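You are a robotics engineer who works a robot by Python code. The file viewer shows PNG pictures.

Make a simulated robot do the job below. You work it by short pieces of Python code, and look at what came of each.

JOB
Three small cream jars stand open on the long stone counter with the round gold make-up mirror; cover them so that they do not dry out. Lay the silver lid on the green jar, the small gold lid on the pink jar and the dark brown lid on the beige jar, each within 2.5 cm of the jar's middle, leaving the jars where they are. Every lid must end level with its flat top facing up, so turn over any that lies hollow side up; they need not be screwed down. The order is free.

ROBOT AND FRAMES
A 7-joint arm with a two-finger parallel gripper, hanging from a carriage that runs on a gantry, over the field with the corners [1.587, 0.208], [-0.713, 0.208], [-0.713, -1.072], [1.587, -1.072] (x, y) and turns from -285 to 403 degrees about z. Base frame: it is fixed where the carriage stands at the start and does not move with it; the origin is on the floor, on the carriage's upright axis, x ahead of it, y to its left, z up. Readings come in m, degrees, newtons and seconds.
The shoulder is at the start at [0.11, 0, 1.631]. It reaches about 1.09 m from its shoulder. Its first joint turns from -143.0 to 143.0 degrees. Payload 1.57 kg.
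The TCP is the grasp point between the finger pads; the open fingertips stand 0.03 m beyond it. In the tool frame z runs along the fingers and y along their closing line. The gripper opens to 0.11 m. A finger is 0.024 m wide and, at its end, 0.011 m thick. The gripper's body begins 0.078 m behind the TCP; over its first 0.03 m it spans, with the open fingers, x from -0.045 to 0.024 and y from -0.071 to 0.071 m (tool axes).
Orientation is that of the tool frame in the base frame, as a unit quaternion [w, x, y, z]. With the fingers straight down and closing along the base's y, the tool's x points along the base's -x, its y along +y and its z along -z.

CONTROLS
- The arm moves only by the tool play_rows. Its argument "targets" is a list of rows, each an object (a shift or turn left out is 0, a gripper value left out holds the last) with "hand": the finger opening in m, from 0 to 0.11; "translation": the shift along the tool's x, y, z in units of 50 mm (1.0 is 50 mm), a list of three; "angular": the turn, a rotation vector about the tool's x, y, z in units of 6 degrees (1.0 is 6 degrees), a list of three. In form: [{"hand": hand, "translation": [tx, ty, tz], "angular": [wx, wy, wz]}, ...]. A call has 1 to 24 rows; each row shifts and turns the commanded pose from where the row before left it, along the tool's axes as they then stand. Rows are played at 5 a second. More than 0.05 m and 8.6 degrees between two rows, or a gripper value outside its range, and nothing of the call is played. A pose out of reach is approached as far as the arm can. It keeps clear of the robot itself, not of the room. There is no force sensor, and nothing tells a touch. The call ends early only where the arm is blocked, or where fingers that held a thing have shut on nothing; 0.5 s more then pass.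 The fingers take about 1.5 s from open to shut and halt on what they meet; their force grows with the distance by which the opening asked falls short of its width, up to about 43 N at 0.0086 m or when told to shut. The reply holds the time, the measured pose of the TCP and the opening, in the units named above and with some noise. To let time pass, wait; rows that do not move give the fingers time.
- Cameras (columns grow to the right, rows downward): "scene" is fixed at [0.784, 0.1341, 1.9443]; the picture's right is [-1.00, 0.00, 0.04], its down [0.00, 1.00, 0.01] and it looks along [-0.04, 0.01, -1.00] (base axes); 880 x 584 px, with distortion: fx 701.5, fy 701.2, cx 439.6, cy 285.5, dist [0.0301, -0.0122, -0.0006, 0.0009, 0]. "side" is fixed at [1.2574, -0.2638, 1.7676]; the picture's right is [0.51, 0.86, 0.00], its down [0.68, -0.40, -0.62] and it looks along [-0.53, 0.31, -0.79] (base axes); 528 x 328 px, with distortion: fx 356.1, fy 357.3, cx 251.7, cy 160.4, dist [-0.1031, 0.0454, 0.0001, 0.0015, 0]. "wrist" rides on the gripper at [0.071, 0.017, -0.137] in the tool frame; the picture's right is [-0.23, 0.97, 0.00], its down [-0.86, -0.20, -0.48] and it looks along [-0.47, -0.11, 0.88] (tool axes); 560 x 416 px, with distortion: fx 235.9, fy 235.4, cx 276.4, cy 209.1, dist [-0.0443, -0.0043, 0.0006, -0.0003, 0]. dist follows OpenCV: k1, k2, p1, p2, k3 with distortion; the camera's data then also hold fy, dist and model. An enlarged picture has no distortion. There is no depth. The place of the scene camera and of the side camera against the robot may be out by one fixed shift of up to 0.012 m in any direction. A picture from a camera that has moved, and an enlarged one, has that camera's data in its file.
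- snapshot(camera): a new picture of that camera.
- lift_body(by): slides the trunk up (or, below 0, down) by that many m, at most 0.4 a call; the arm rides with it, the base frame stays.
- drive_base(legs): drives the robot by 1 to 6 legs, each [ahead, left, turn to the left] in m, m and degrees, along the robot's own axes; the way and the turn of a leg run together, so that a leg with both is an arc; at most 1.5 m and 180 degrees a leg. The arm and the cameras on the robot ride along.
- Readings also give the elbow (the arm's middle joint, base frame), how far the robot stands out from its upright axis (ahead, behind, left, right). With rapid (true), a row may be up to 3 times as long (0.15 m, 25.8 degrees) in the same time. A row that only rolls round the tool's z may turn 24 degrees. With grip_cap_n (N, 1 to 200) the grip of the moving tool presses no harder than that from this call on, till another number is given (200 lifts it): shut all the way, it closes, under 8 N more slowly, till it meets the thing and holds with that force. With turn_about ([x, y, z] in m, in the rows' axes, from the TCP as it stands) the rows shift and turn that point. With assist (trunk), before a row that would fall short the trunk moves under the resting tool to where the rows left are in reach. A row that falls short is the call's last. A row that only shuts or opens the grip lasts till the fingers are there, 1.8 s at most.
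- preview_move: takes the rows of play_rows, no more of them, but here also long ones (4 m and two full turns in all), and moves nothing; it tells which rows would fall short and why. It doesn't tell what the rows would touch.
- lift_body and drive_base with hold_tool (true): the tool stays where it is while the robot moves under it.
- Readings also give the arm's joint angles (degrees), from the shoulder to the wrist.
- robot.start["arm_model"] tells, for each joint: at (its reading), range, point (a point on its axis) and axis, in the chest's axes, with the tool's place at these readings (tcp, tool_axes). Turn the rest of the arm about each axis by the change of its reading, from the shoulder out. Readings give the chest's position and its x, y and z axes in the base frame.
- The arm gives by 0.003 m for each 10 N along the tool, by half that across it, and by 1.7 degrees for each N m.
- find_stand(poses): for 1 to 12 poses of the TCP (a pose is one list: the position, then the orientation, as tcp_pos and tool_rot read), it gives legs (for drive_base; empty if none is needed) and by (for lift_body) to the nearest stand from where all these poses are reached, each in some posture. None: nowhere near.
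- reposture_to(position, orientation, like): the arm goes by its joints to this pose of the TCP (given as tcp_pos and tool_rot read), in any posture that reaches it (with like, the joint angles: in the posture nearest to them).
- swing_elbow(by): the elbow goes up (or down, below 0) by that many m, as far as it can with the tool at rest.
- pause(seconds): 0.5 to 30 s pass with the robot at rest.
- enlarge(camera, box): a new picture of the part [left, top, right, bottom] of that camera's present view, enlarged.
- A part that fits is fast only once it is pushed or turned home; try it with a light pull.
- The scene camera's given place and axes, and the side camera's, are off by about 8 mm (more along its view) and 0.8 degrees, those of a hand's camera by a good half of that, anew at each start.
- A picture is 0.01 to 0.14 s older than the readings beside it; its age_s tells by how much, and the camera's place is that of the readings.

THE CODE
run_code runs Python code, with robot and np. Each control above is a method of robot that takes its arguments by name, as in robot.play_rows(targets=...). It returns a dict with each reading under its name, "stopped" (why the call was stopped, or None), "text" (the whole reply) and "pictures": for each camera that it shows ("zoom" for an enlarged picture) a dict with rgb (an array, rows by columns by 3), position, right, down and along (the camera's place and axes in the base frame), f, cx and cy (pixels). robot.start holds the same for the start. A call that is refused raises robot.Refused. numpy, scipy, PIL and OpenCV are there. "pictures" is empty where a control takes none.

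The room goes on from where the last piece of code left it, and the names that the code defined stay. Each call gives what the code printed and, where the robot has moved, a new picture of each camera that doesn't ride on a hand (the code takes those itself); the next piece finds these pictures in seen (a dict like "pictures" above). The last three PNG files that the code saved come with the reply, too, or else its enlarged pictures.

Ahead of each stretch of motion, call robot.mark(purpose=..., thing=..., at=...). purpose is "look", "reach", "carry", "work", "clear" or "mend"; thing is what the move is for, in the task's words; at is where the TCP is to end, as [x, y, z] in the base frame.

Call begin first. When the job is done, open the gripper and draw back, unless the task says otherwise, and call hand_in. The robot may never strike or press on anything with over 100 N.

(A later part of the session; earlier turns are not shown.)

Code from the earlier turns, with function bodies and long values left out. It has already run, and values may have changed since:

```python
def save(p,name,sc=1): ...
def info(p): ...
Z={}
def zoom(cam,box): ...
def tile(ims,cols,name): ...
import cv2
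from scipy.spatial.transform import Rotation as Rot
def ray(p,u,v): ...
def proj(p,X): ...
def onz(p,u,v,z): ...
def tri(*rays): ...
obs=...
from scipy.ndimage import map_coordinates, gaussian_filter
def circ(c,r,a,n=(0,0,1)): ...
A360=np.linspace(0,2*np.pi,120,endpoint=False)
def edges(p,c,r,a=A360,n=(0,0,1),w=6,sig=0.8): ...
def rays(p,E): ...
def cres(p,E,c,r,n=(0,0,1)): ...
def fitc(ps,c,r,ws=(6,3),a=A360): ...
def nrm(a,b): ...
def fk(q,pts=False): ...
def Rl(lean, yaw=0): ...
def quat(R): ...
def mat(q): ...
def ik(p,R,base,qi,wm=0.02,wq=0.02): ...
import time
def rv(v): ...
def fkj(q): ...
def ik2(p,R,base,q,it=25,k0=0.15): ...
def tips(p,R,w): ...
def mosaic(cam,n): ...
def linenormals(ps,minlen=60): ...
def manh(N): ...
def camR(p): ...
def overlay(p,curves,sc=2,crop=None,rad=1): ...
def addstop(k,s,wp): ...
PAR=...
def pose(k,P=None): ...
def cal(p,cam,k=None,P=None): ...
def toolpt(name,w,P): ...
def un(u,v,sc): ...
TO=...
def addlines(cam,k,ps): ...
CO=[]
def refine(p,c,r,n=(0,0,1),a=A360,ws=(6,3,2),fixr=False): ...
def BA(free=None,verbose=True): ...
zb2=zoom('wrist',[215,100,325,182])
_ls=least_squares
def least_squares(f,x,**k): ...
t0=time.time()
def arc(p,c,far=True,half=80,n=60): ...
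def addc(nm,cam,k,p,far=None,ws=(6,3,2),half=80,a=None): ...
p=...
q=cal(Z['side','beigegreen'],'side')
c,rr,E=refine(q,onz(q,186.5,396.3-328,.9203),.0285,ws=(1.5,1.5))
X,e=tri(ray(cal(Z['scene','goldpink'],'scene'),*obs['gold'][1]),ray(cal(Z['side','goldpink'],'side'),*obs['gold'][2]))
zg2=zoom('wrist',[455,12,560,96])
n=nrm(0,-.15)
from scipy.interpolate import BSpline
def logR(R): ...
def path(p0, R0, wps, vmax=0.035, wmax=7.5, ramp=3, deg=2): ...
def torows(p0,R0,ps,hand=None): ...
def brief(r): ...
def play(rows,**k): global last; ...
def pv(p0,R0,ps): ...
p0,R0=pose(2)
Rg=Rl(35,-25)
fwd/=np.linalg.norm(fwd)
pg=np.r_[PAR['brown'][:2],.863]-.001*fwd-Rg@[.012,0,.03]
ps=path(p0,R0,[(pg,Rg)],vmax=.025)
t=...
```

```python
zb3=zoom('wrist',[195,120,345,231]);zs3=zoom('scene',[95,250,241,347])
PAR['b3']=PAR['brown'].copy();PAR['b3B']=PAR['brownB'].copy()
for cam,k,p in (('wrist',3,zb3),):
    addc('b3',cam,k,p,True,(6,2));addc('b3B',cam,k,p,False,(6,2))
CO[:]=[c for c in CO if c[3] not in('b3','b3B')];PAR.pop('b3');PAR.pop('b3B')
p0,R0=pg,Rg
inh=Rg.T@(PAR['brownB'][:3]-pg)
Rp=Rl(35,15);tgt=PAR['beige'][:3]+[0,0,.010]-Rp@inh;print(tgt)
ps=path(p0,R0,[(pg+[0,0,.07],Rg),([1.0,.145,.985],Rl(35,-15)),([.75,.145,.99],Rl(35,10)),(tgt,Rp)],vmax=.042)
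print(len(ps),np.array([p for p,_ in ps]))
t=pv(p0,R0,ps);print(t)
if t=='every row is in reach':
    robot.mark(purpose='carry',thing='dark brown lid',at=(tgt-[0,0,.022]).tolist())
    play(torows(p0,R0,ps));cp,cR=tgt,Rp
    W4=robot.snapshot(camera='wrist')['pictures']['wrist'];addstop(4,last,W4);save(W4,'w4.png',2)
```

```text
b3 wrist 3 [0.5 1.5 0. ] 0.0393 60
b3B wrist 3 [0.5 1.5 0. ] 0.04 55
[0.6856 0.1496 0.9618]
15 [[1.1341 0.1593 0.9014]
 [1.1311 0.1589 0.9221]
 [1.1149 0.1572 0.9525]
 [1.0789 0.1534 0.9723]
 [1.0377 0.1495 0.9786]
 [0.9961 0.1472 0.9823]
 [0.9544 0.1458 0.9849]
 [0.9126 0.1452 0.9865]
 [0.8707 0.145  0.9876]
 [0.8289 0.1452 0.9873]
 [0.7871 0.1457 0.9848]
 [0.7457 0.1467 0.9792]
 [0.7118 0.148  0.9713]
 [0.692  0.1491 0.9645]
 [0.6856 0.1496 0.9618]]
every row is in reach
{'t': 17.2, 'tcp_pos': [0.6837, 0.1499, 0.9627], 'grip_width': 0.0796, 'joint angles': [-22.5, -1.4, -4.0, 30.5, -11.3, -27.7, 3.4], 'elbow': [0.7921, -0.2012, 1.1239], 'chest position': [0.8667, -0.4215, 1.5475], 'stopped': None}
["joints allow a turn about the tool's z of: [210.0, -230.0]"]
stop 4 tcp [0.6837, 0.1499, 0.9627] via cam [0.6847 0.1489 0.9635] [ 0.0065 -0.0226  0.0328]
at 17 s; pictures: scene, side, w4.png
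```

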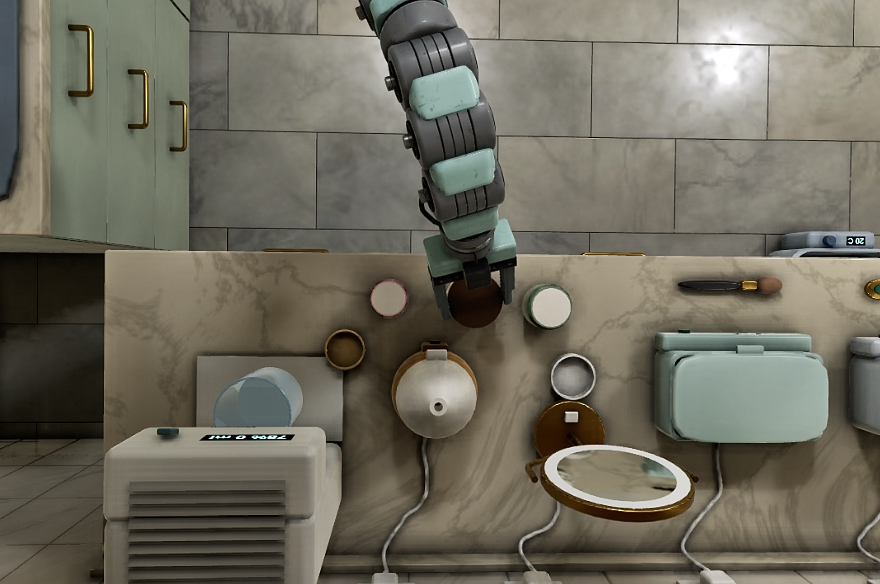

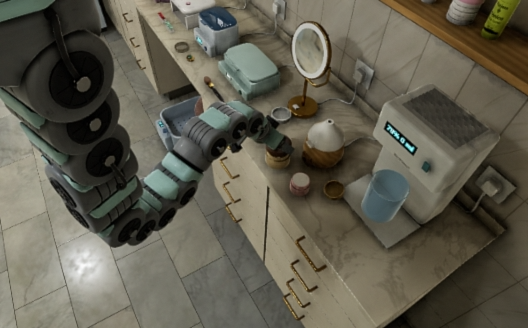

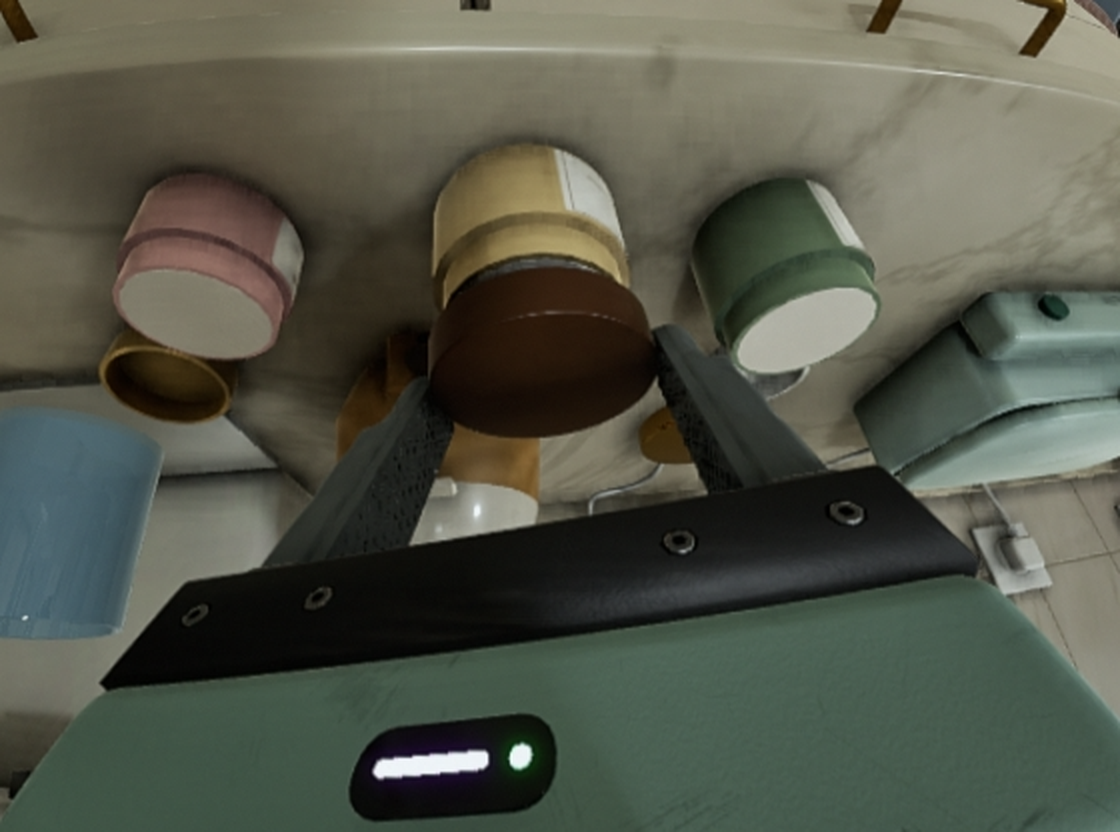

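```python
zp4=zoom('wrist',[25,80,205,214]);zg4=zoom('wrist',[315,85,475,204]);zb4=zoom('wrist',[165,65,377,223]);MO4=mosaic('wrist',3)
zs4=zoom('scene',[400,240,546,337]);zd4=zoom('side',[232,118,320,173]);zgo4=zoom('wrist',[38,152,132,222])
addlines('wrist',4,MO4)
addc('pink','wrist',4,zp4,None,(4,2,2));addc('green','wrist',4,zg4,None,(4,2,2))
t,R=pose(4);cb=t+R@inh
PAR['b4']=np.r_[cb+[0,0.001,.0175],.0397];PAR['b4B']=np.r_[cb+[0,.001,0],.0398]
addc('b4','wrist',4,zb4,True,(6,2),half=70);addc('b4B','wrist',4,zb4,False,(6,2),half=70)
addc('b4','scene',None,zs4,None,(8,2),a=np.radians(np.linspace(35,175,60)))
scr=np.array([t+R@toolpt(('s',-1,i),.08,PAR) for i in (-2,-1,1,2)]);print(proj(cal(zs4,'scene'),scr))
tile([overlay(cal(zs4,'scene'),[scr,circ(PAR['b4'][:3],.0397,A360)],2)],1,'a4.png')
BA()
tile([overlay(cal(zb4,'wrist',4),[circ(PAR['b4'][:3],.0397,A360),circ(PAR['beige'][:3],.035,A360),circ(PAR['beige'][:3]-[0,0,.015],.035,A360)],2)],1,'b4.png')
tile([overlay(cal(zp4,'wrist',4),[circ(PAR['pink'][:3],.0243,A360),circ(PAR['pink'][:3]-[0,0,.015],.0262,A360)],2)],1,'c4.png')
```

```text
pink wrist 4 [-0.5  0.9  0. ] 0.025 75
green wrist 4 [-1.   1.4  0. ] 0.0287 43
b4 wrist 4 [0.  0.6 0. ] 0.0393 59
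b4B wrist 4 [-0.3 -0.1  0. ] 0.0399 57
b4 scene None [ 0.1 -4.7  0. ] 0.0429 36
[[257.6175 257.1965]
 [350.8309 233.264 ]
 [577.6858 175.0192]
 [670.1936 151.2679]]
a4.png 1760 1160
scene [ 0.0022  0.0043  0.0091 -0.0014 -0.008   0.0008] sd [0.8 0.8 0.2 0.9 0.9 1.1]
side [-0.0042  0.0009 -0.0003  0.001  -0.008   0.0004] sd [0.6 0.5 0.3 0.7 0.7 0.9]
wrist [ 0.0078  0.0163 -0.0025 -0.0039  0.0026  0.0047] sd [0.7 0.7 0.6 0.2 0.1 0.4]
g [ 0.0234  0.0252  0.0459 -0.087   0.0007] sd [0.2 0.1 0.1 0.4 0.2]
s0 [ 0.0001 -0.0005  0.0008 -0.0002  0.0001  0.0002] sd [0.8 0.8 0.7 0.5 0.4 0.5]
s1 [ 0.0006  0.0007 -0.0004 -0.     -0.      0.    ] sd [0.7 0.8 0.7 0.5 0.5 0.5]
s2 [ 0.0001  0.0003  0.0006  0.      0.0003 -0.0001] sd [0.8 0.8 0.8 0.4 0.4 0.4]
pink [0.8079 0.156  0.9071 0.0245] sd [0.4 0.4 0.5 0.1]
beige [0.6833 0.1579 0.9175 0.0324] sd [0.4 0.4 0.6 0.1]
green [0.5684 0.1673 0.9195 0.0285] sd [0.5 0.4 0.5 0.1]
silver [0.525  0.2756 0.8796 0.0316] sd [0.6 0.5 0.7 0.1]
brown [1.1378 0.1672 0.8773 0.0397] sd [0.5 0.5 0.6 0.2]
brownB [1.1378 0.1672 0.8597 0.0398] sd [0.5 0.5 0.6 0.1]
s3 [-0. -0. -0.  0. -0.  0.] sd [1.2 1.2 1.2 0.5 0.5 0.5]
s4 [-0.0005  0.0001 -0.0006  0.0002 -0.0003 -0.0001] sd [1.  0.8 0.8 0.4 0.4 0.4]
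b4 [0.6823 0.1568 0.9459 0.0407] sd [0.4 0.7 0.5 0.4]
b4B [0.6989 0.0175 1.0332 0.    ] sd [ 3.2 24.  17.5  7.5]
tool [0.2 0.2 0.1 0.3 0.5 0.4 0.7 0.9 0.6 0.5 0.4 0.4 0.4 0.5 0.3 0.5 0.7 0.4 0.6 0.5]
circ mm [('scene', None, 'pink', 0.17), ('side', None, 'pink', 0.15), ('scene', None, 'beige', 0.15), ('side', None, 'beige', 0.19), ('scene', None, 'green', 0.22), ('scene', None, 'silver', 0.11), ('side', None, 'silver', 0.14), ('scene', None, 'brown', 0.05), ('scene', None, 'brownB', 0.1), ('side', None, 'brown', 0.12), ('side', None, 'brownB', 0.09), ('wrist', 2, 'brown', 0.07), ('wrist', 2, 'brownB', 0.1), ('side', None, 'green', 0.54), ('wrist', 4, 'pink', 0.27), ('wrist', 4, 'green', 0.25), ('wrist', 4, 'b4', 0.41), ('wrist', 4, 'b4B', 0.0), ('scene', None, 'b4', 0.68)]
b4.png 1120 828
c4.png 1120 828
at 17 s; pictures: a4.png, b4.png, c4.png
```

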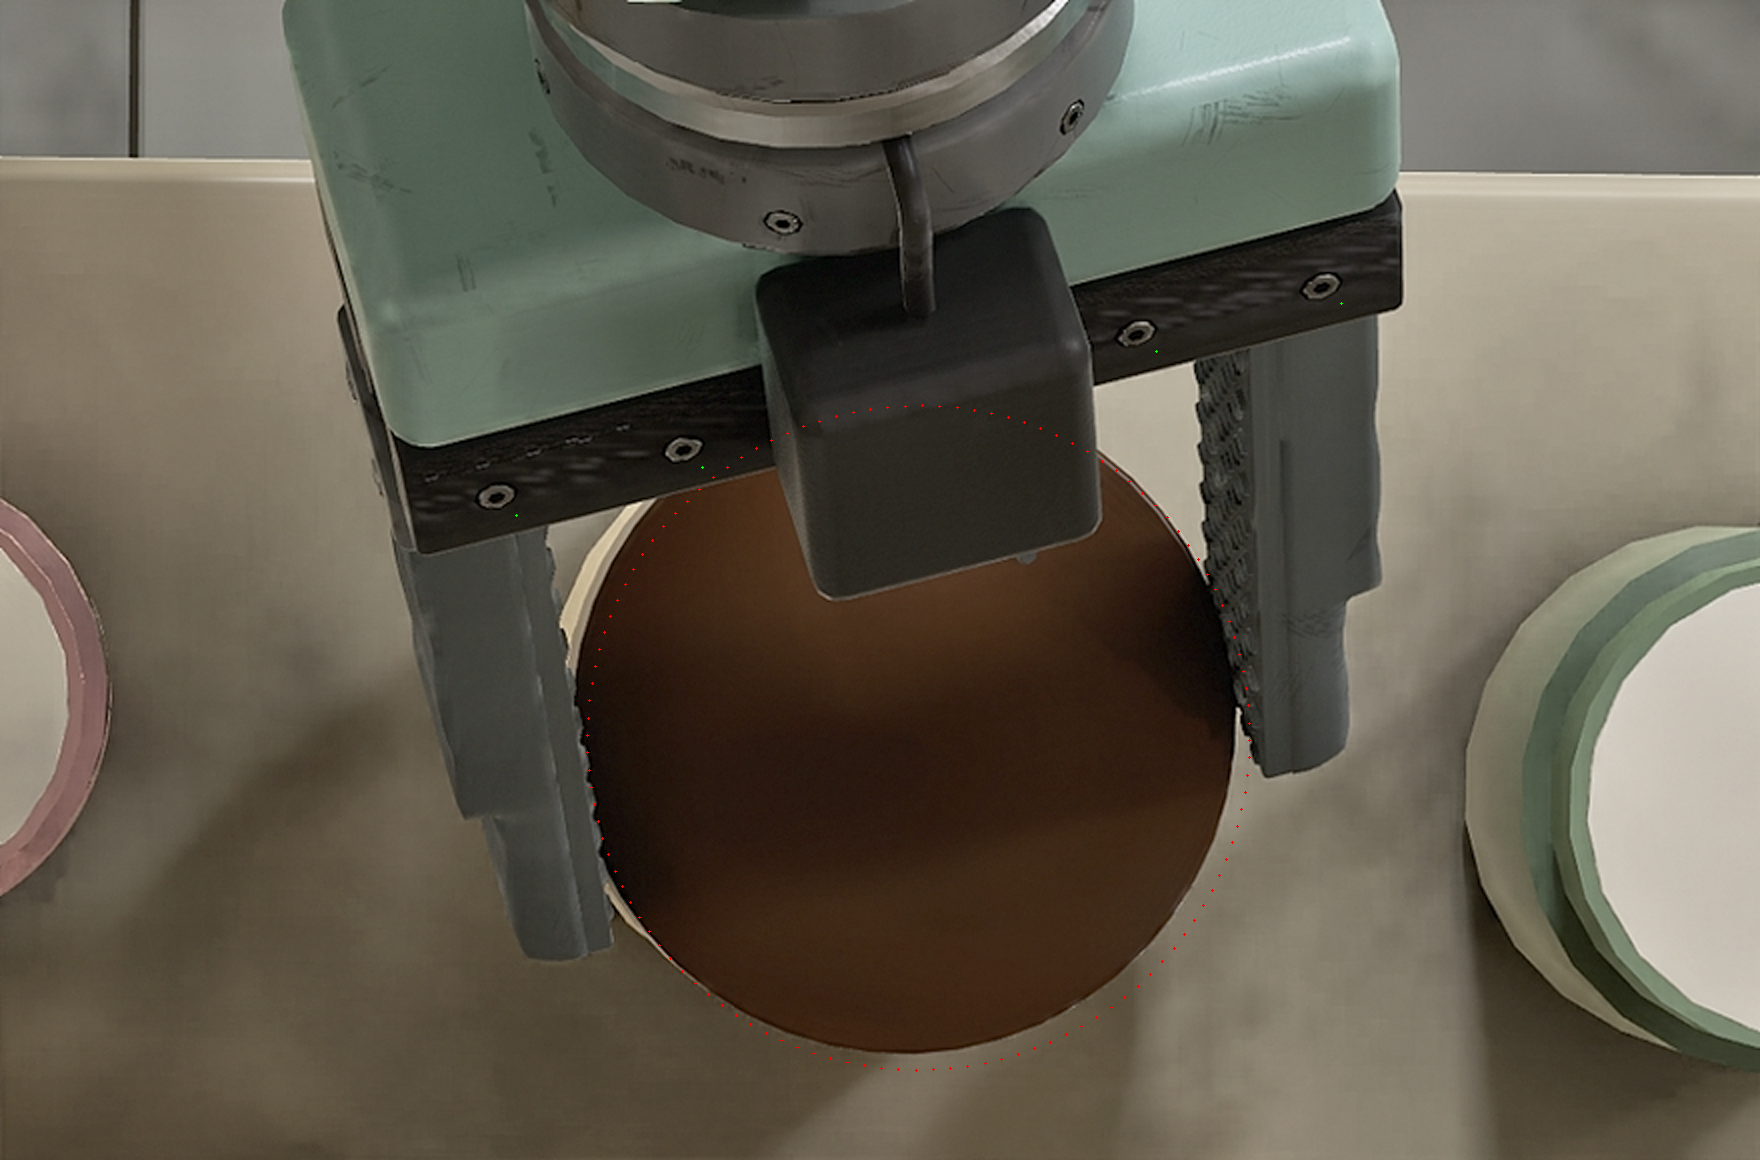

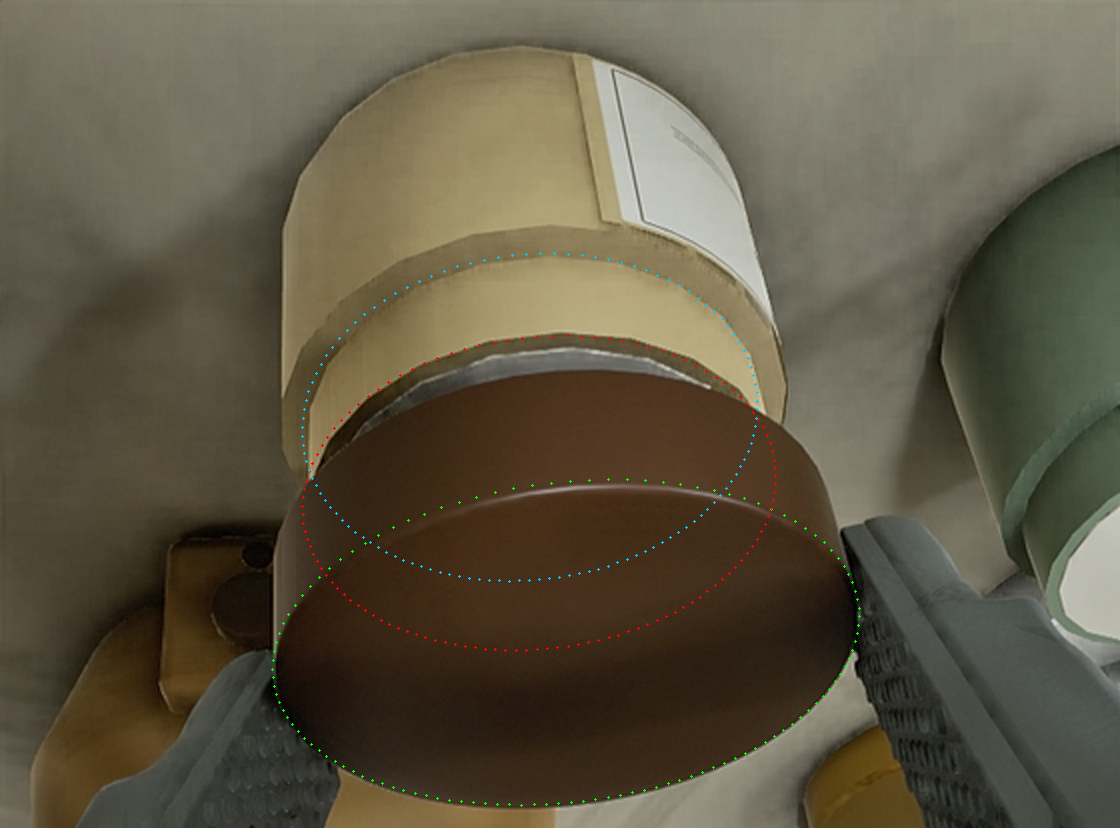

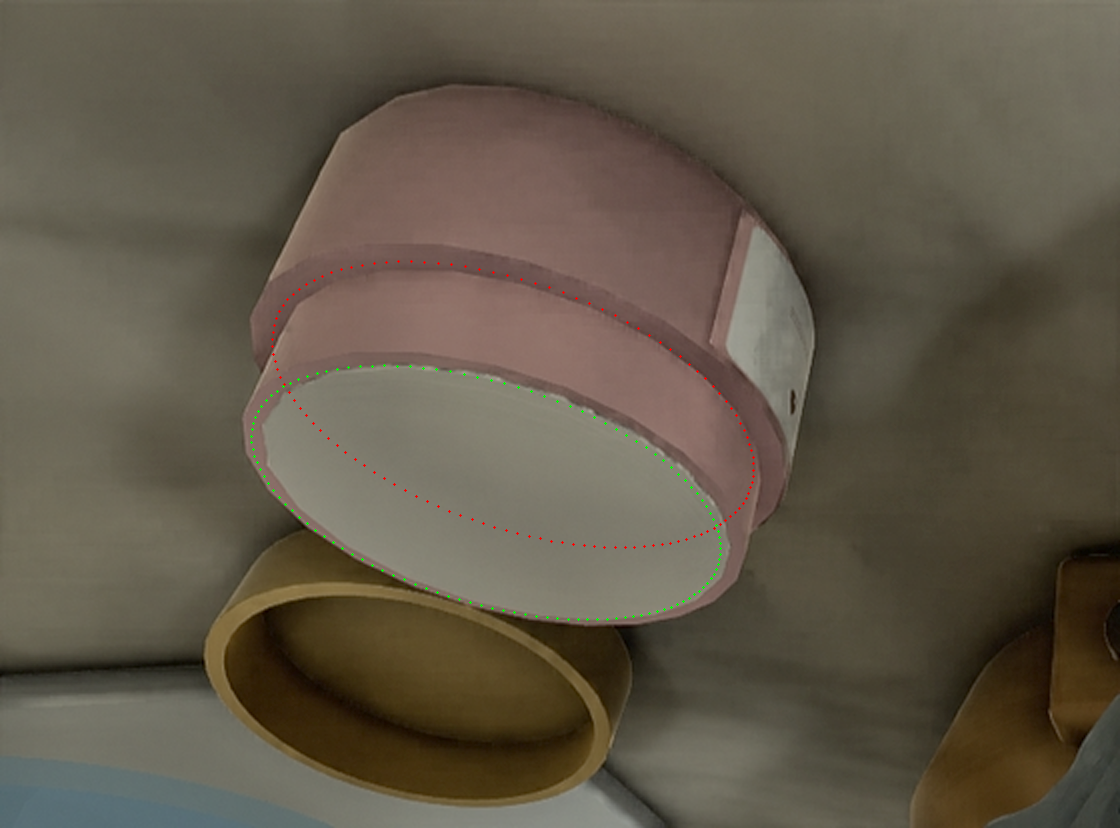

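```python
zs4b=zoom('scene',[400,240,546,337]);zb4b=zoom('wrist',[165,65,377,223])
def gray(p): return cv2.cvtColor(np.asarray(p['rgb']).astype('uint8'),cv2.COLOR_RGB2GRAY).astype('float32')
print(cv2.phaseCorrelate(gray(zs4)[60:280,200:680],gray(zs4b)[60:280,200:680]),zs4['age_s'],zs4b['age_s'],zb4['position'],zb4b['position'])
print(cv2.phaseCorrelate(gray(zb4)[10:170,120:400],gray(zb4b)[10:170,120:400]))
TO+=[('scene',4,zs4,('s',-1,i),un(u,v,2),1) for i,(u,v) in zip((-2,-1,1,2),((496,497),(683,450),(1136,334),(1320,287)))]
CO[:]=[c for c in CO if c[3] not in('b4','b4B') and c[1]!=4 and not(c[0]=='side' and c[3]=='green')];PAR.pop('b4');PAR.pop('b4B')
def cream(p,c,r):
    # boundary of the pale cream disc
    im=cv2.GaussianBlur(np.asarray(p['rgb']).astype('float32'),(0,0),.7);lab=cv2.cvtColor(im/255,cv2.COLOR_RGB2LAB);out=[]
    for a in A360:
        rs=np.linspace(r-.004,r+.003,60);P=proj(p,np.array(c)+np.outer(rs,[np.cos(a),np.sin(a),0]))
        v=np.stack([map_coordinates(lab[...,i],[P[:,1],P[:,0]],order=1) for i in range(3)],-1)
        d=np.linalg.norm(v-v[:8].mean(0),axis=1);k=np.argmax(d>max(6,.45*d.max()))
        if k>8: out.append((P[k]+P[k-1])/2)
    E=np.array(out);s=least_squares(lambda x:cres(p,E,np.r_[x[:2],c[2]],x[2]),np.r_[c[:2],r],loss='cauchy',f_scale=.0003)
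    print(s.x,(abs(s.fun)<.0006).sum());return E[abs(s.fun)<.0006]
CO[:]=[c for c in CO if c[3] not in('pink','beige','green')]
for nm,lst in (('pink',[('scene',None,Z['scene','goldpink']),('side',None,Z['side','goldpink']),('wrist',4,zp4)]),('beige',[('scene',None,Z['scene','beigegreen']),('side',None,Z['side','beigegreen'])]),('green',[('scene',None,Z['scene','beigegreen']),('side',None,Z['side','beigegreen']),('wrist',4,zg4)])):
    for cam,k,p in lst: CO.append((cam,k,p,nm,cream(cal(p,cam,k),PAR[nm][:3],PAR[nm][3])))
BA()
def fitlid(views,c,r,h,n0=(0,0,1),freen=False):
    # c: middle of the flat top; views: (picture, 'top'/'rim', angles)
    c=np.array(c,float);n=np.array(n0,float)
    for w in (7,3,2):
        Es=[edges(p,c-(h if f=='rim' else .0004)*n,r,a=a,n=n,w=w) for p,f,a in views];e=circ([0,0,0],1,np.array([0,np.pi/2]),n)
        def g(x):
            m=n+x[3:]@e;m/=np.linalg.norm(m)
            return np.concatenate([cres(p,E,c+x[:3]-(h if f=='rim' else .0004)*m,r-(0 if f=='rim' else .0002),m) for (p,f,a),E in zip(views,Es)]+[x[3:]*(.003 if freen else 1)])
        s=least_squares(g,np.zeros(5),loss='soft_l1',f_scale=.0002,x_scale='jac');c=c+s.x[:3];n=n+s.x[3:]@e;n/=np.linalg.norm(n)
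    print('lid',c,n,'res mm',round(np.median(abs(s.fun))*1000,2));return c,n
qs=cal(zs4,'scene');qw=cal(zb4,'wrist',4);c0=onz(qs,453,361,.9457)
V=[(qs,'top',np.radians(np.linspace(50,185,60))),(qw,'top',arc(qw,c0,True,70)),(qw,'rim',arc(qw,c0,False,70))]
c,n=fitlid(V,c0,.0398,.018);fitlid(V,c0,.0398,.018,freen=True)
tile([overlay(qw,[circ(c,.0397,A360),circ(PAR['beige'][:3],.035,A360),circ(PAR['beige'][:3]-[0,0,.015],.035,A360),circ(c-[0,0,.018],.0398,A360)],2)],1,'b4.png')
```

```text
((0.005032758677174343, 0.49234232908690956), 0.9886697783999973) 0.097 0.097 [0.7033 0.0122 1.0353] [0.7033 0.0122 1.0353]
((-0.01769106214334215, -0.0016630041865255407), 0.9928047135472298)
[0.8082 0.1565 0.0246] 86
[0.8082 0.1565 0.0251] 111
[0.807  0.1565 0.0247] 116
[0.6834 0.1582 0.0325] 107
[0.6829 0.1581 0.0329] 101
[0.5682 0.1672 0.0285] 120
[0.5665 0.1682 0.0287] 118
[0.5656 0.1701 0.0289] 75
scene [ 0.002   0.0033  0.0088 -0.0034 -0.0073  0.0038] sd [0.8 0.7 0.2 0.8 0.9 1.1]
side [-0.0041  0.0008  0.      0.001  -0.0079  0.0009] sd [0.6 0.5 0.3 0.7 0.7 0.9]
wrist [ 0.0078  0.0165 -0.0028 -0.004   0.0027  0.0047] sd [0.7 0.7 0.6 0.2 0.1 0.4]
g [ 0.0232  0.0253  0.046  -0.0869  0.0007] sd [0.2 0.1 0.1 0.4 0.2]
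s0 [ 0.0002 -0.0006  0.0006 -0.0003  0.0001  0.0003] sd [0.8 0.7 0.7 0.5 0.4 0.5]
s1 [ 0.0006  0.0005 -0.0006 -0.      0.     -0.    ] sd [0.7 0.8 0.7 0.5 0.5 0.5]
s2 [-0.0001  0.0004  0.0003  0.      0.0007  0.    ] sd [0.7 0.8 0.8 0.4 0.4 0.4]
pink [0.8074 0.1572 0.9062 0.0249] sd [0.4 0.5 0.5 0.1]
beige [0.682  0.1589 0.9166 0.0328] sd [0.4 0.5 0.5 0.1]
green [0.567  0.1679 0.9207 0.0286] sd [0.5 0.5 0.5 0.1]
silver [0.5231 0.2769 0.8778 0.0317] sd [0.6 0.6 0.6 0.1]
brown [1.1378 0.1676 0.8773 0.0398] sd [0.5 0.5 0.6 0.2]
brownB [1.1378 0.1677 0.8599 0.0399] sd [0.5 0.5 0.6 0.1]
s3 [ 0.  0. -0.  0.  0. -0.] sd [1.2 1.2 1.2 0.5 0.5 0.5]
s4 [ 0.0005  0.0009  0.0001  0.0003 -0.0007 -0.0003] sd [0.9 0.8 0.7 0.4 0.4 0.4]
tool [0.1 0.2 0.1 0.2 0.6 0.6 1.5 0.7 0.8 0.3 0.3 0.1 0.5 0.2 0.4 0.5 0.5 0.4 0.7 0.4 1.1 0.5 0.6 1.1]
circ mm [('scene', None, 'silver', 0.07), ('side', None, 'silver', 0.11), ('scene', None, 'brown', 0.05), ('scene', None, 'brownB', 0.09), ('side', None, 'brown', 0.15), ('side', None, 'brownB', 0.07), ('wrist', 2, 'brown', 0.09), ('wrist', 2, 'brownB', 0.1), ('scene', None, 'pink', 0.2), ('side', None, 'pink', 0.28), ('wrist', 4, 'pink', 0.31), ('scene', None, 'beige', 0.15), ('side', None, 'beige', 0.2), ('scene', None, 'green', 0.14), ('side', None, 'green', 0.18), ('wrist', 4, 'green', 0.2)]
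lid [0.6823 0.1577 0.9463] [-0.0004 -0.0012  1.    ] res mm 0.11
lid [0.6822 0.1577 0.9462] [-0.0043 -0.0029  1.    ] res mm 0.08
b4.png 1120 828
at 17 s; pictures: b4.png
```

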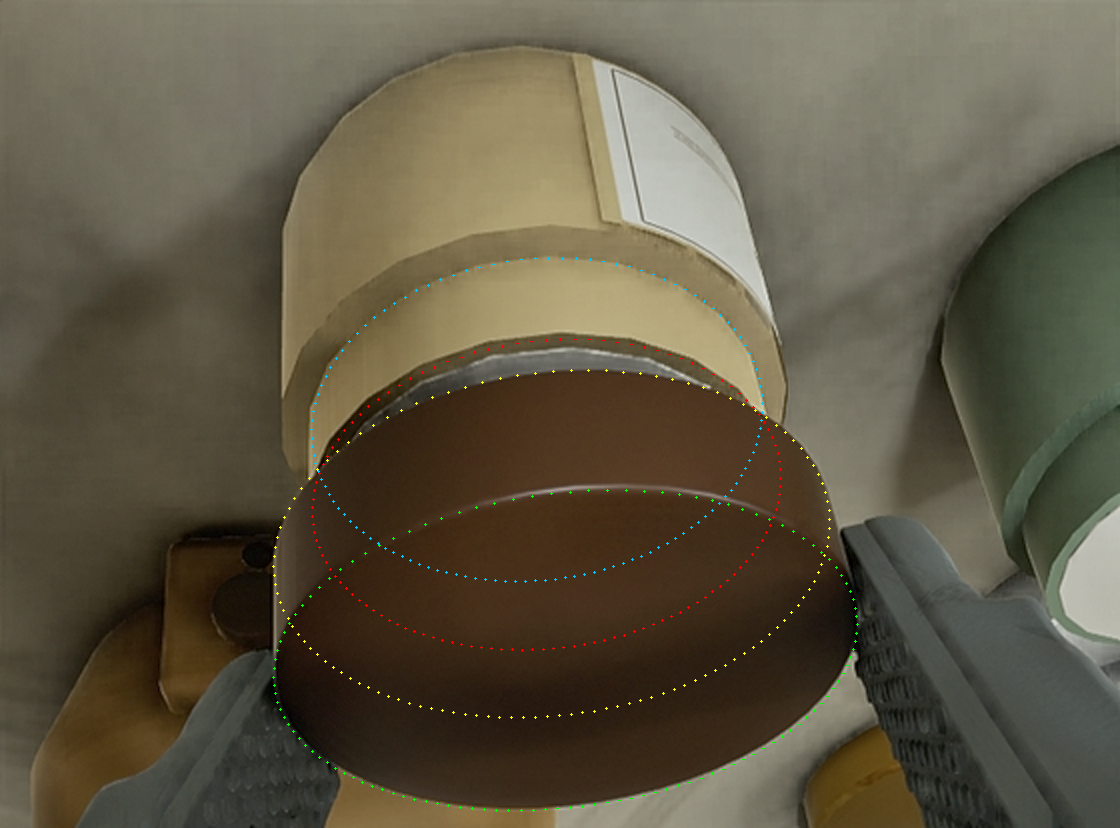

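```python
d=np.r_[PAR['beige'][:2]-c[:2],-.026]
ps=path(cp,cR,[(cp+[d[0],d[1],-.005],cR),(cp+d,cR)],vmax=.010,ramp=2)
play(torows(cp,cR,ps));cp=cp+d
W5=robot.snapshot(camera='wrist')['pictures']['wrist'];addstop(5,last,W5)
zs5=zoom('scene',[400,240,546,337]);zb5=zoom('wrist',[165,65,377,223]);zd5=zoom('side',[232,118,320,173])
qs=cal(zs5,'scene');cc,rr,E=refine(qs,np.r_[PAR['beige'][:2],.92],.0396,a=np.radians(np.linspace(50,185,60)),fixr=True);print(cc)
tile([overlay(cal(zb5,'wrist',5),[circ(cc,.0397,A360)],2)],1,'b5.png');save(zd5,'c5.png',2)
```

```text
{'t': 18.4, 'tcp_pos': [0.6844, 0.1522, 0.9399], 'grip_width': 0.0793, 'joint angles': [-21.5, -1.3, -4.0, 29.1, -11.1, -25.8, 3.7], 'elbow': [0.7912, -0.2034, 1.118], 'chest position': [0.8668, -0.4214, 1.5476], 'stopped': None}
["joints allow a turn about the tool's z of: [210.0, -230.0]"]
stop 5 tcp [0.6844, 0.1522, 0.9399] via cam [0.6845 0.1515 0.9396] [0.0211 0.0576 0.0672]
[0.6821 0.1604 0.92  ]
b5.png 1120 828
at 18 s; pictures: scene, side, b5.png, c5.png
```

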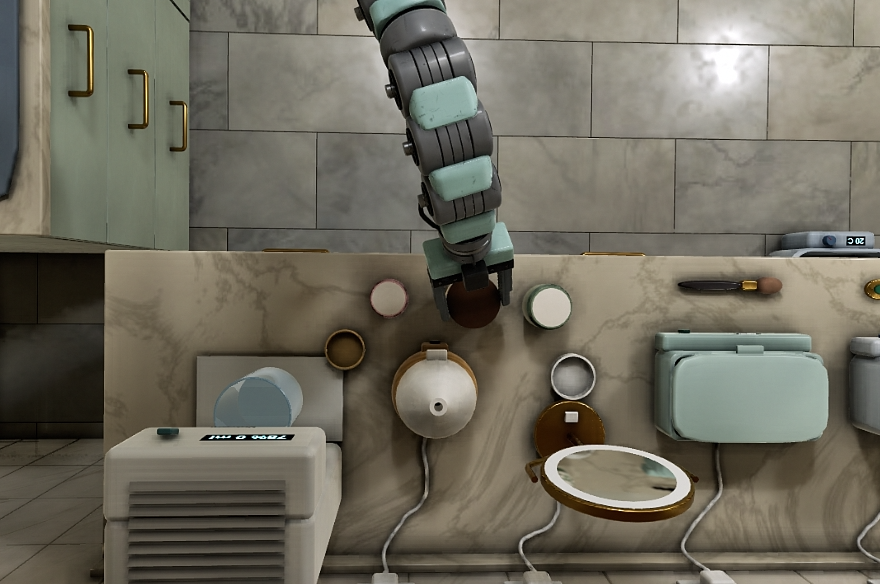

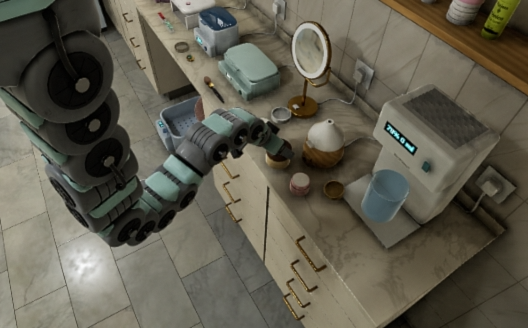

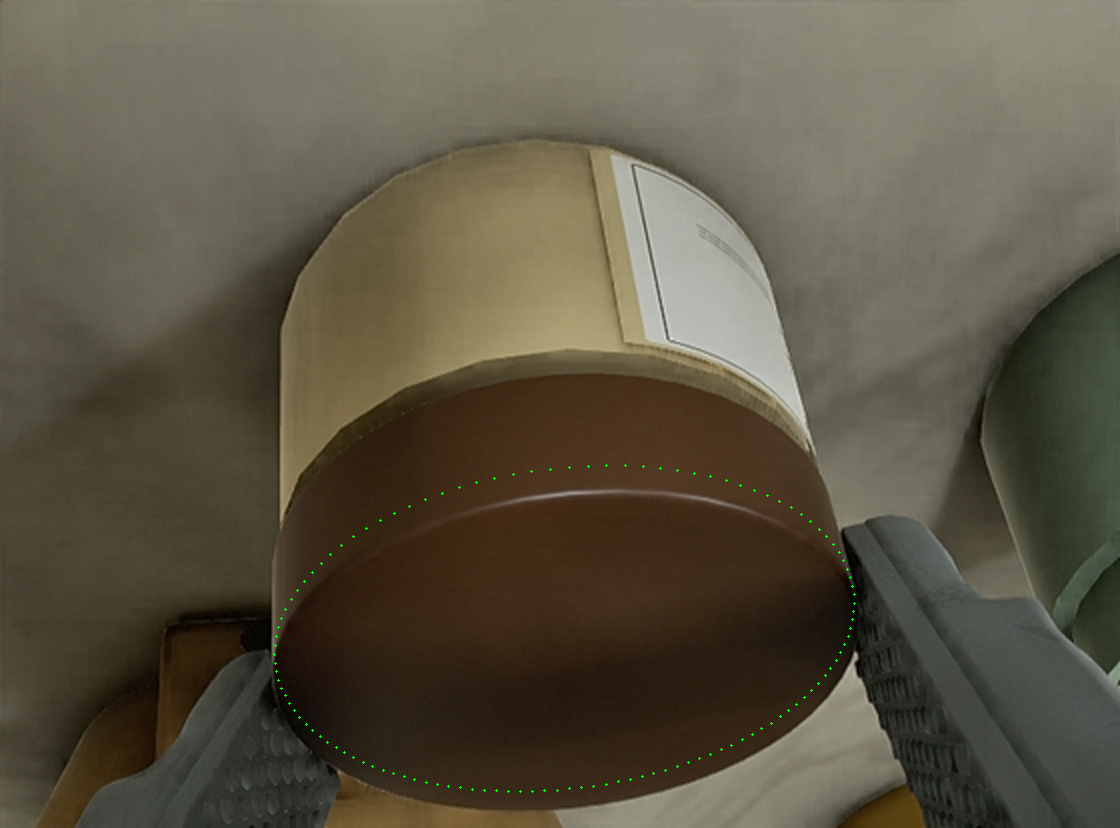

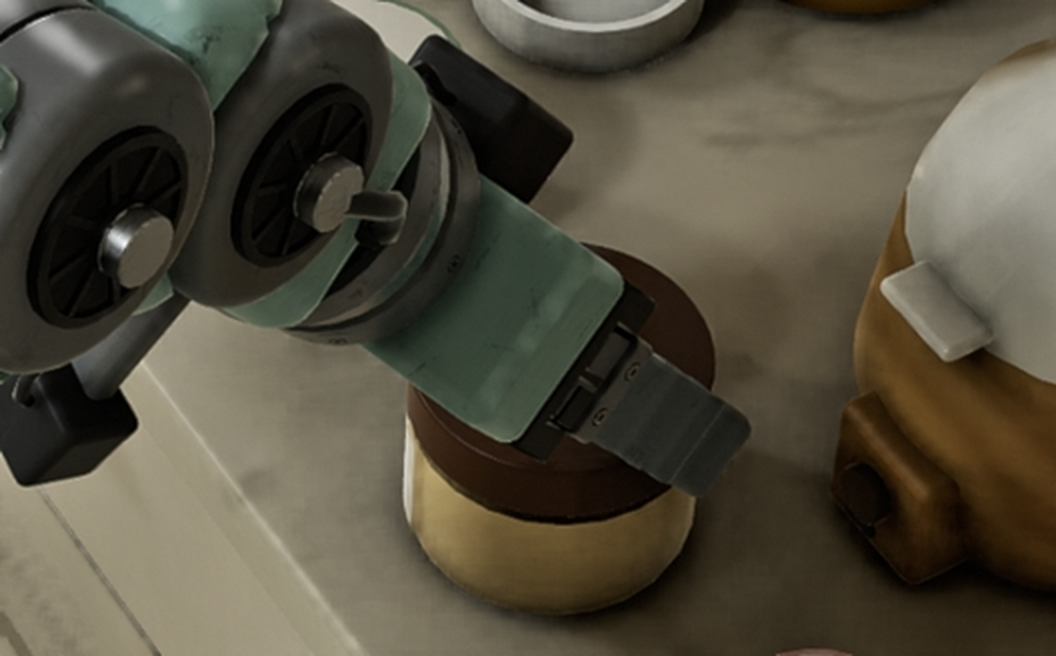

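```python
qs=cal(Z['scene','goldpink'],'scene');qd=cal(Z['side','goldpink'],'side');qw=cal(zgo4,'wrist',4);q2=cal(zg2,'wrist',2)
X,e=tri(ray(qs,*obs['gold'][1]),ray(qd,*obs['gold'][2]),ray(cal(zp4,'wrist',4),*un(410,693,2)));print(X,e)
n=nrm(-.03,-.2)
def fitring(qs_,X,n,r,ws=(6,3,2,2),a=A360):
    X=np.array(X,float);n=np.array(n,float)
    for w in ws:
        Es=[edges(p,X,r,n=n,a=a,w=w*(1 if p['rgb'].shape[1]!=528 else .6)) for p in qs_];e=circ([0,0,0],1,np.array([0,np.pi/2]),n)
        def g(x):
            m=n+x[3:5]@e;m/=np.linalg.norm(m);return np.concatenate([cres(p,E,X+x[:3],r+x[5],m) for p,E in zip(qs_,Es)])
        s=least_squares(g,np.zeros(6),loss='cauchy',f_scale=.0004,x_scale='jac');X=X+s.x[:3];n=n+s.x[3:5]@e;n/=np.linalg.norm(n);r+=s.x[5]
    print('ring',X,n,r,np.median(abs(s.fun)));return X,n,r
Xg,ng,rg=fitring([qs,qd,qw],X,n,.0274)
cs=[circ(Xg,rg,A360,ng),circ(Xg,rg+.003,A360,ng),circ(Xg-.018*ng,rg+.003,A360,ng),circ(Xg-.015*ng,rg,A360,ng)]
tile([overlay(qw,cs,2)],1,'a6.png');tile([overlay(q2,cs,2)],1,'b6.png')
zdi=zoom('scene',[180,330,400,475]);zdj=zoom('side',[340,70,516,180])
tile([overlay(zdi,[],1),overlay(zdj,[],2)],1,'c6.png')
print('edge',onz(cal(zs4,'scene'),50,78,.86),onz(cal(zs4,'scene'),800,87,.86))
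```

```text
[0.8739 0.2348 0.881 ] [0.0007, 0.0011, 0.0016]
ring [0.8734 0.2346 0.8814] [-0.0144 -0.2478  0.9687] 0.02752925207331483 7.7103555448833e-05
a6.png 1120 828
b6.png 1120 828
c6.png 1056 656
edge [0.7792 0.0878 0.86  ] [0.5836 0.0881 0.86  ]
at 18 s; pictures: a6.png, b6.png, c6.png
```

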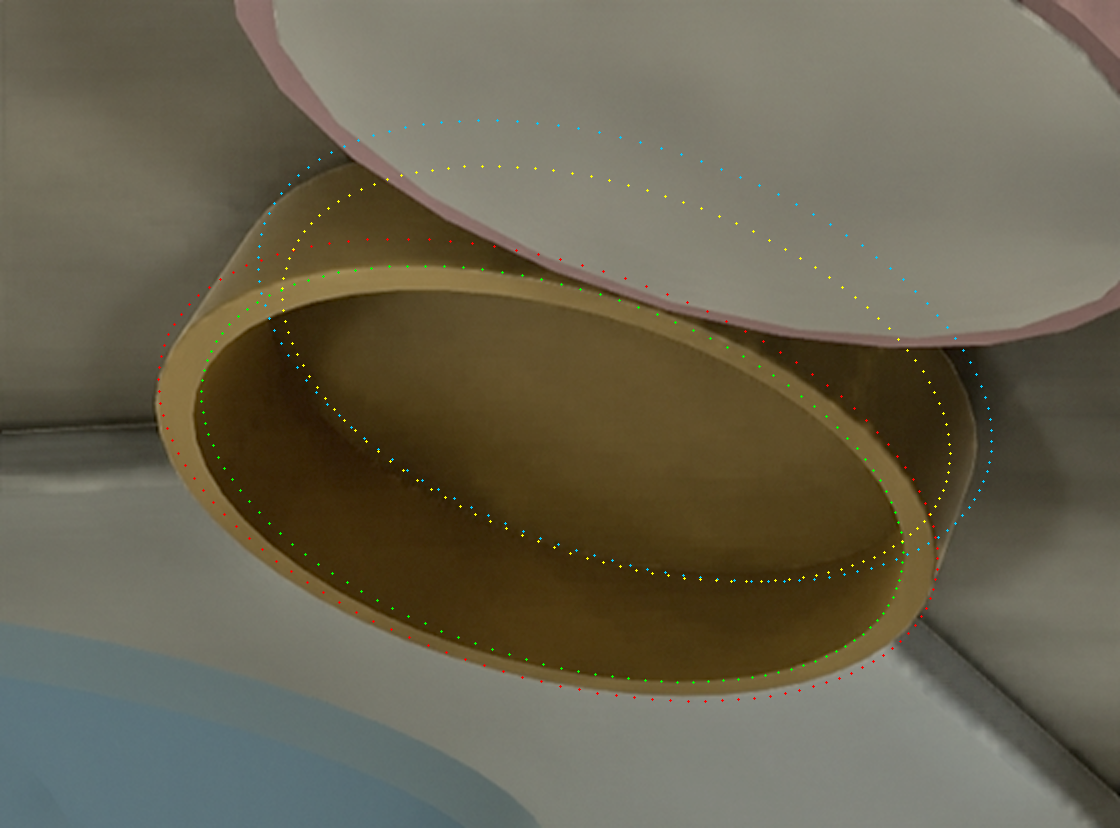

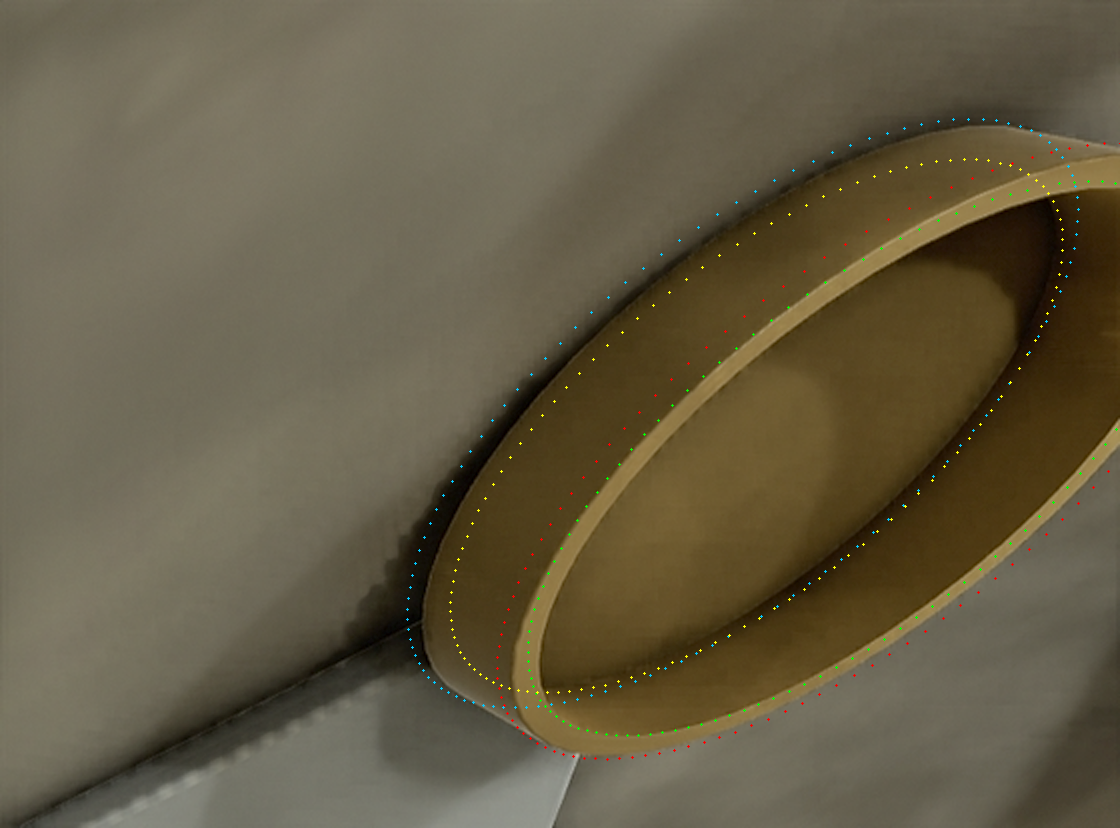

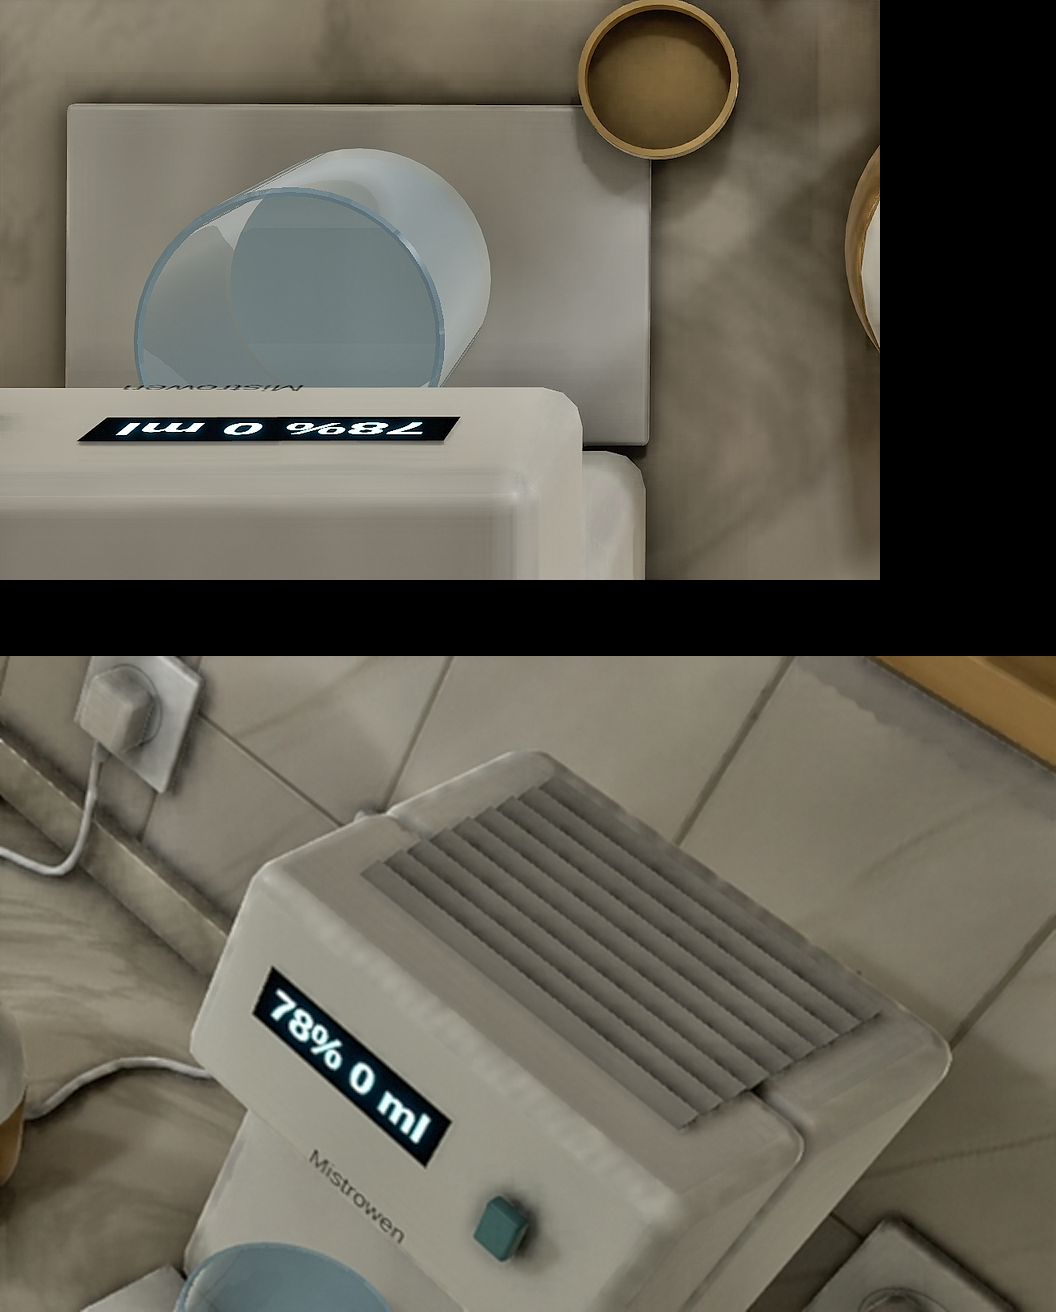

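```python
Xg,ng,rg=fitring([qs,qd,qw],[.8737,.2347,.8822],nrm(-.01,-.2),.0272,ws=(3,2,2))
Rg=Rl(7,0);mid=Xg-.009*ng
pg=mid-Rg@[0,0,.0245];print(pg,'tips',tips(pg,Rg,.078)[:,2].min())
ps=path(cp,cR,[(cp+[0,-.005,.055],cR),([.74,.15,.99],Rl(30,10)),([.85,.17,.975],Rl(16,2)),(pg-Rg[:,2]*.06,Rl(9,0)),(pg,Rg)],vmax=.032)
print(len(ps));print(np.array([np.r_[p,tips(p,R,.09)[:,2].min()] for p,R in ps]))
site=np.array([.915,.16,.8905])
def about(c,l,d=.0245,yaw=0): R=Rl(l,yaw);return (np.array(c)-R@[0,0,d],R)
seq=ps[::-1][::3][::-1]+[about(mid+[.01,-.02,.035],20),about(site+[0,0,.02],60),about(site,85),about(site,45),about(site,0,.02),about(site+[-.02,0,.05],30,.02),about([.807,.157,.93],90,.02),about([.807,.157,.905],90,.02)]
t=pv(cp,cR,seq);print(t)
```

```text
ring [0.8732 0.2346 0.8827] [-0.0476 -0.1924  0.9802] 0.027310555326264557 7.234005043050065e-05
[0.8736 0.2334 0.8982] tips 0.8669687162848966
13
[[0.6854 0.1503 0.941  0.9096]
 [0.6865 0.149  0.9567 0.9252]
 [0.6948 0.1474 0.9814 0.9498]
 [0.7233 0.1489 0.99   0.9581]
 [0.7545 0.1531 0.9875 0.9552]
 [0.7854 0.1583 0.9838 0.9513]
 [0.816  0.1649 0.9793 0.9468]
 [0.8442 0.1776 0.9735 0.9412]
 [0.863  0.2009 0.9653 0.9335]
 [0.8709 0.2215 0.9437 0.9122]
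 [0.8732 0.2299 0.919  0.8876]
 [0.8736 0.2327 0.9034 0.8722]
 [0.8736 0.2334 0.8982 0.867 ]]
every row is in reach
at 18 s; pictures: scene, side
```

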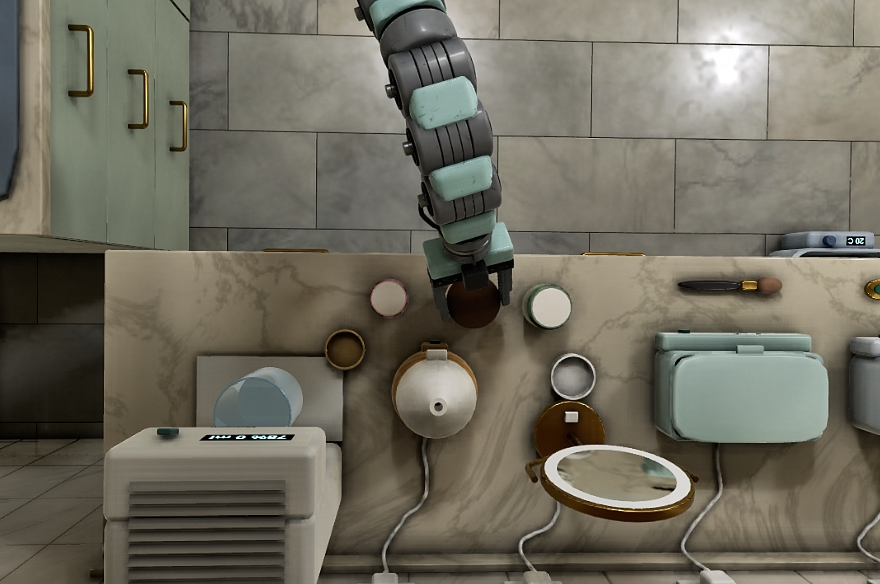

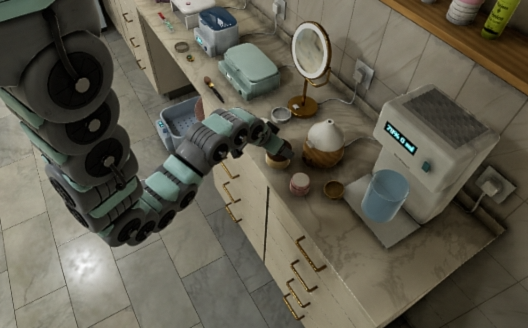

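```python
Rg=Rl(7,-10);pg=mid-Rg@[0,0,.0245]
ps=path(cp,cR,[(cp+[0,-.005,.055],cR),([.74,.15,.99],Rl(30,10)),([.85,.17,.975],Rl(16,-4)),(pg-Rg[:,2]*.06,Rl(8,-10)),(pg,Rg)],vmax=.030)
t=pv(cp,cR,ps);print(t)
if t=='every row is in reach':
    robot.mark(purpose='clear',thing='dark brown lid',at=cp.tolist())
    play([{'hand':.095}])
    assert last['grip_width']>.09
    robot.mark(purpose='reach',thing='small gold lid',at=pg.tolist())
    play(torows(cp,cR,ps,hand={5:.078}));cp,cR=pg,Rg
    W6=robot.snapshot(camera='wrist')['pictures']['wrist'];addstop(6,last,W6);print(pg)
    z6=zoom('wrist',[185,125,365,259]);q=cal(z6,'wrist',6)
    tile([overlay(q,[circ(Xg,rg,A360,ng),circ(Xg,rg+.003,A360,ng),circ(Xg-.018*ng,rg+.003,A360,ng)],2)],1,'a7.png')
    save(zoom('side',[232,118,320,173]),'b7.png',2)
```

```text
every row is in reach
{'t': 19.5, 'tcp_pos': [0.6837, 0.1517, 0.936], 'grip_width': 0.0952, 'joint angles': [-21.5, -1.3, -4.0, 29.0, -11.2, -25.6, 3.8], 'elbow': [0.792, -0.2031, 1.1153], 'chest position': [0.8668, -0.4216, 1.5474], 'stopped': None}
["joints allow a turn about the tool's z of: [210.0, -230.0]"]
{'t': 22.9, 'tcp_pos': [0.8731, 0.2325, 0.8994], 'grip_width': 0.077, 'joint angles': [5.1, 9.2, -3.5, 19.1, -7.4, -32.4, 7.5], 'elbow': [0.8538, -0.0177, 1.1726], 'chest position': [0.8668, -0.4216, 1.5475], 'stopped': None}
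["joints allow a turn about the tool's z of: [170.0, -190.0]"]
stop 6 tcp [0.8731, 0.2325, 0.8994] via cam [0.8732 0.2338 0.8994] [ 0.1437 -0.0098 -0.0579]
[0.8731 0.2334 0.8982]
a7.png 1120 828
at 23 s; pictures: scene, side, a7.png, b7.png
```

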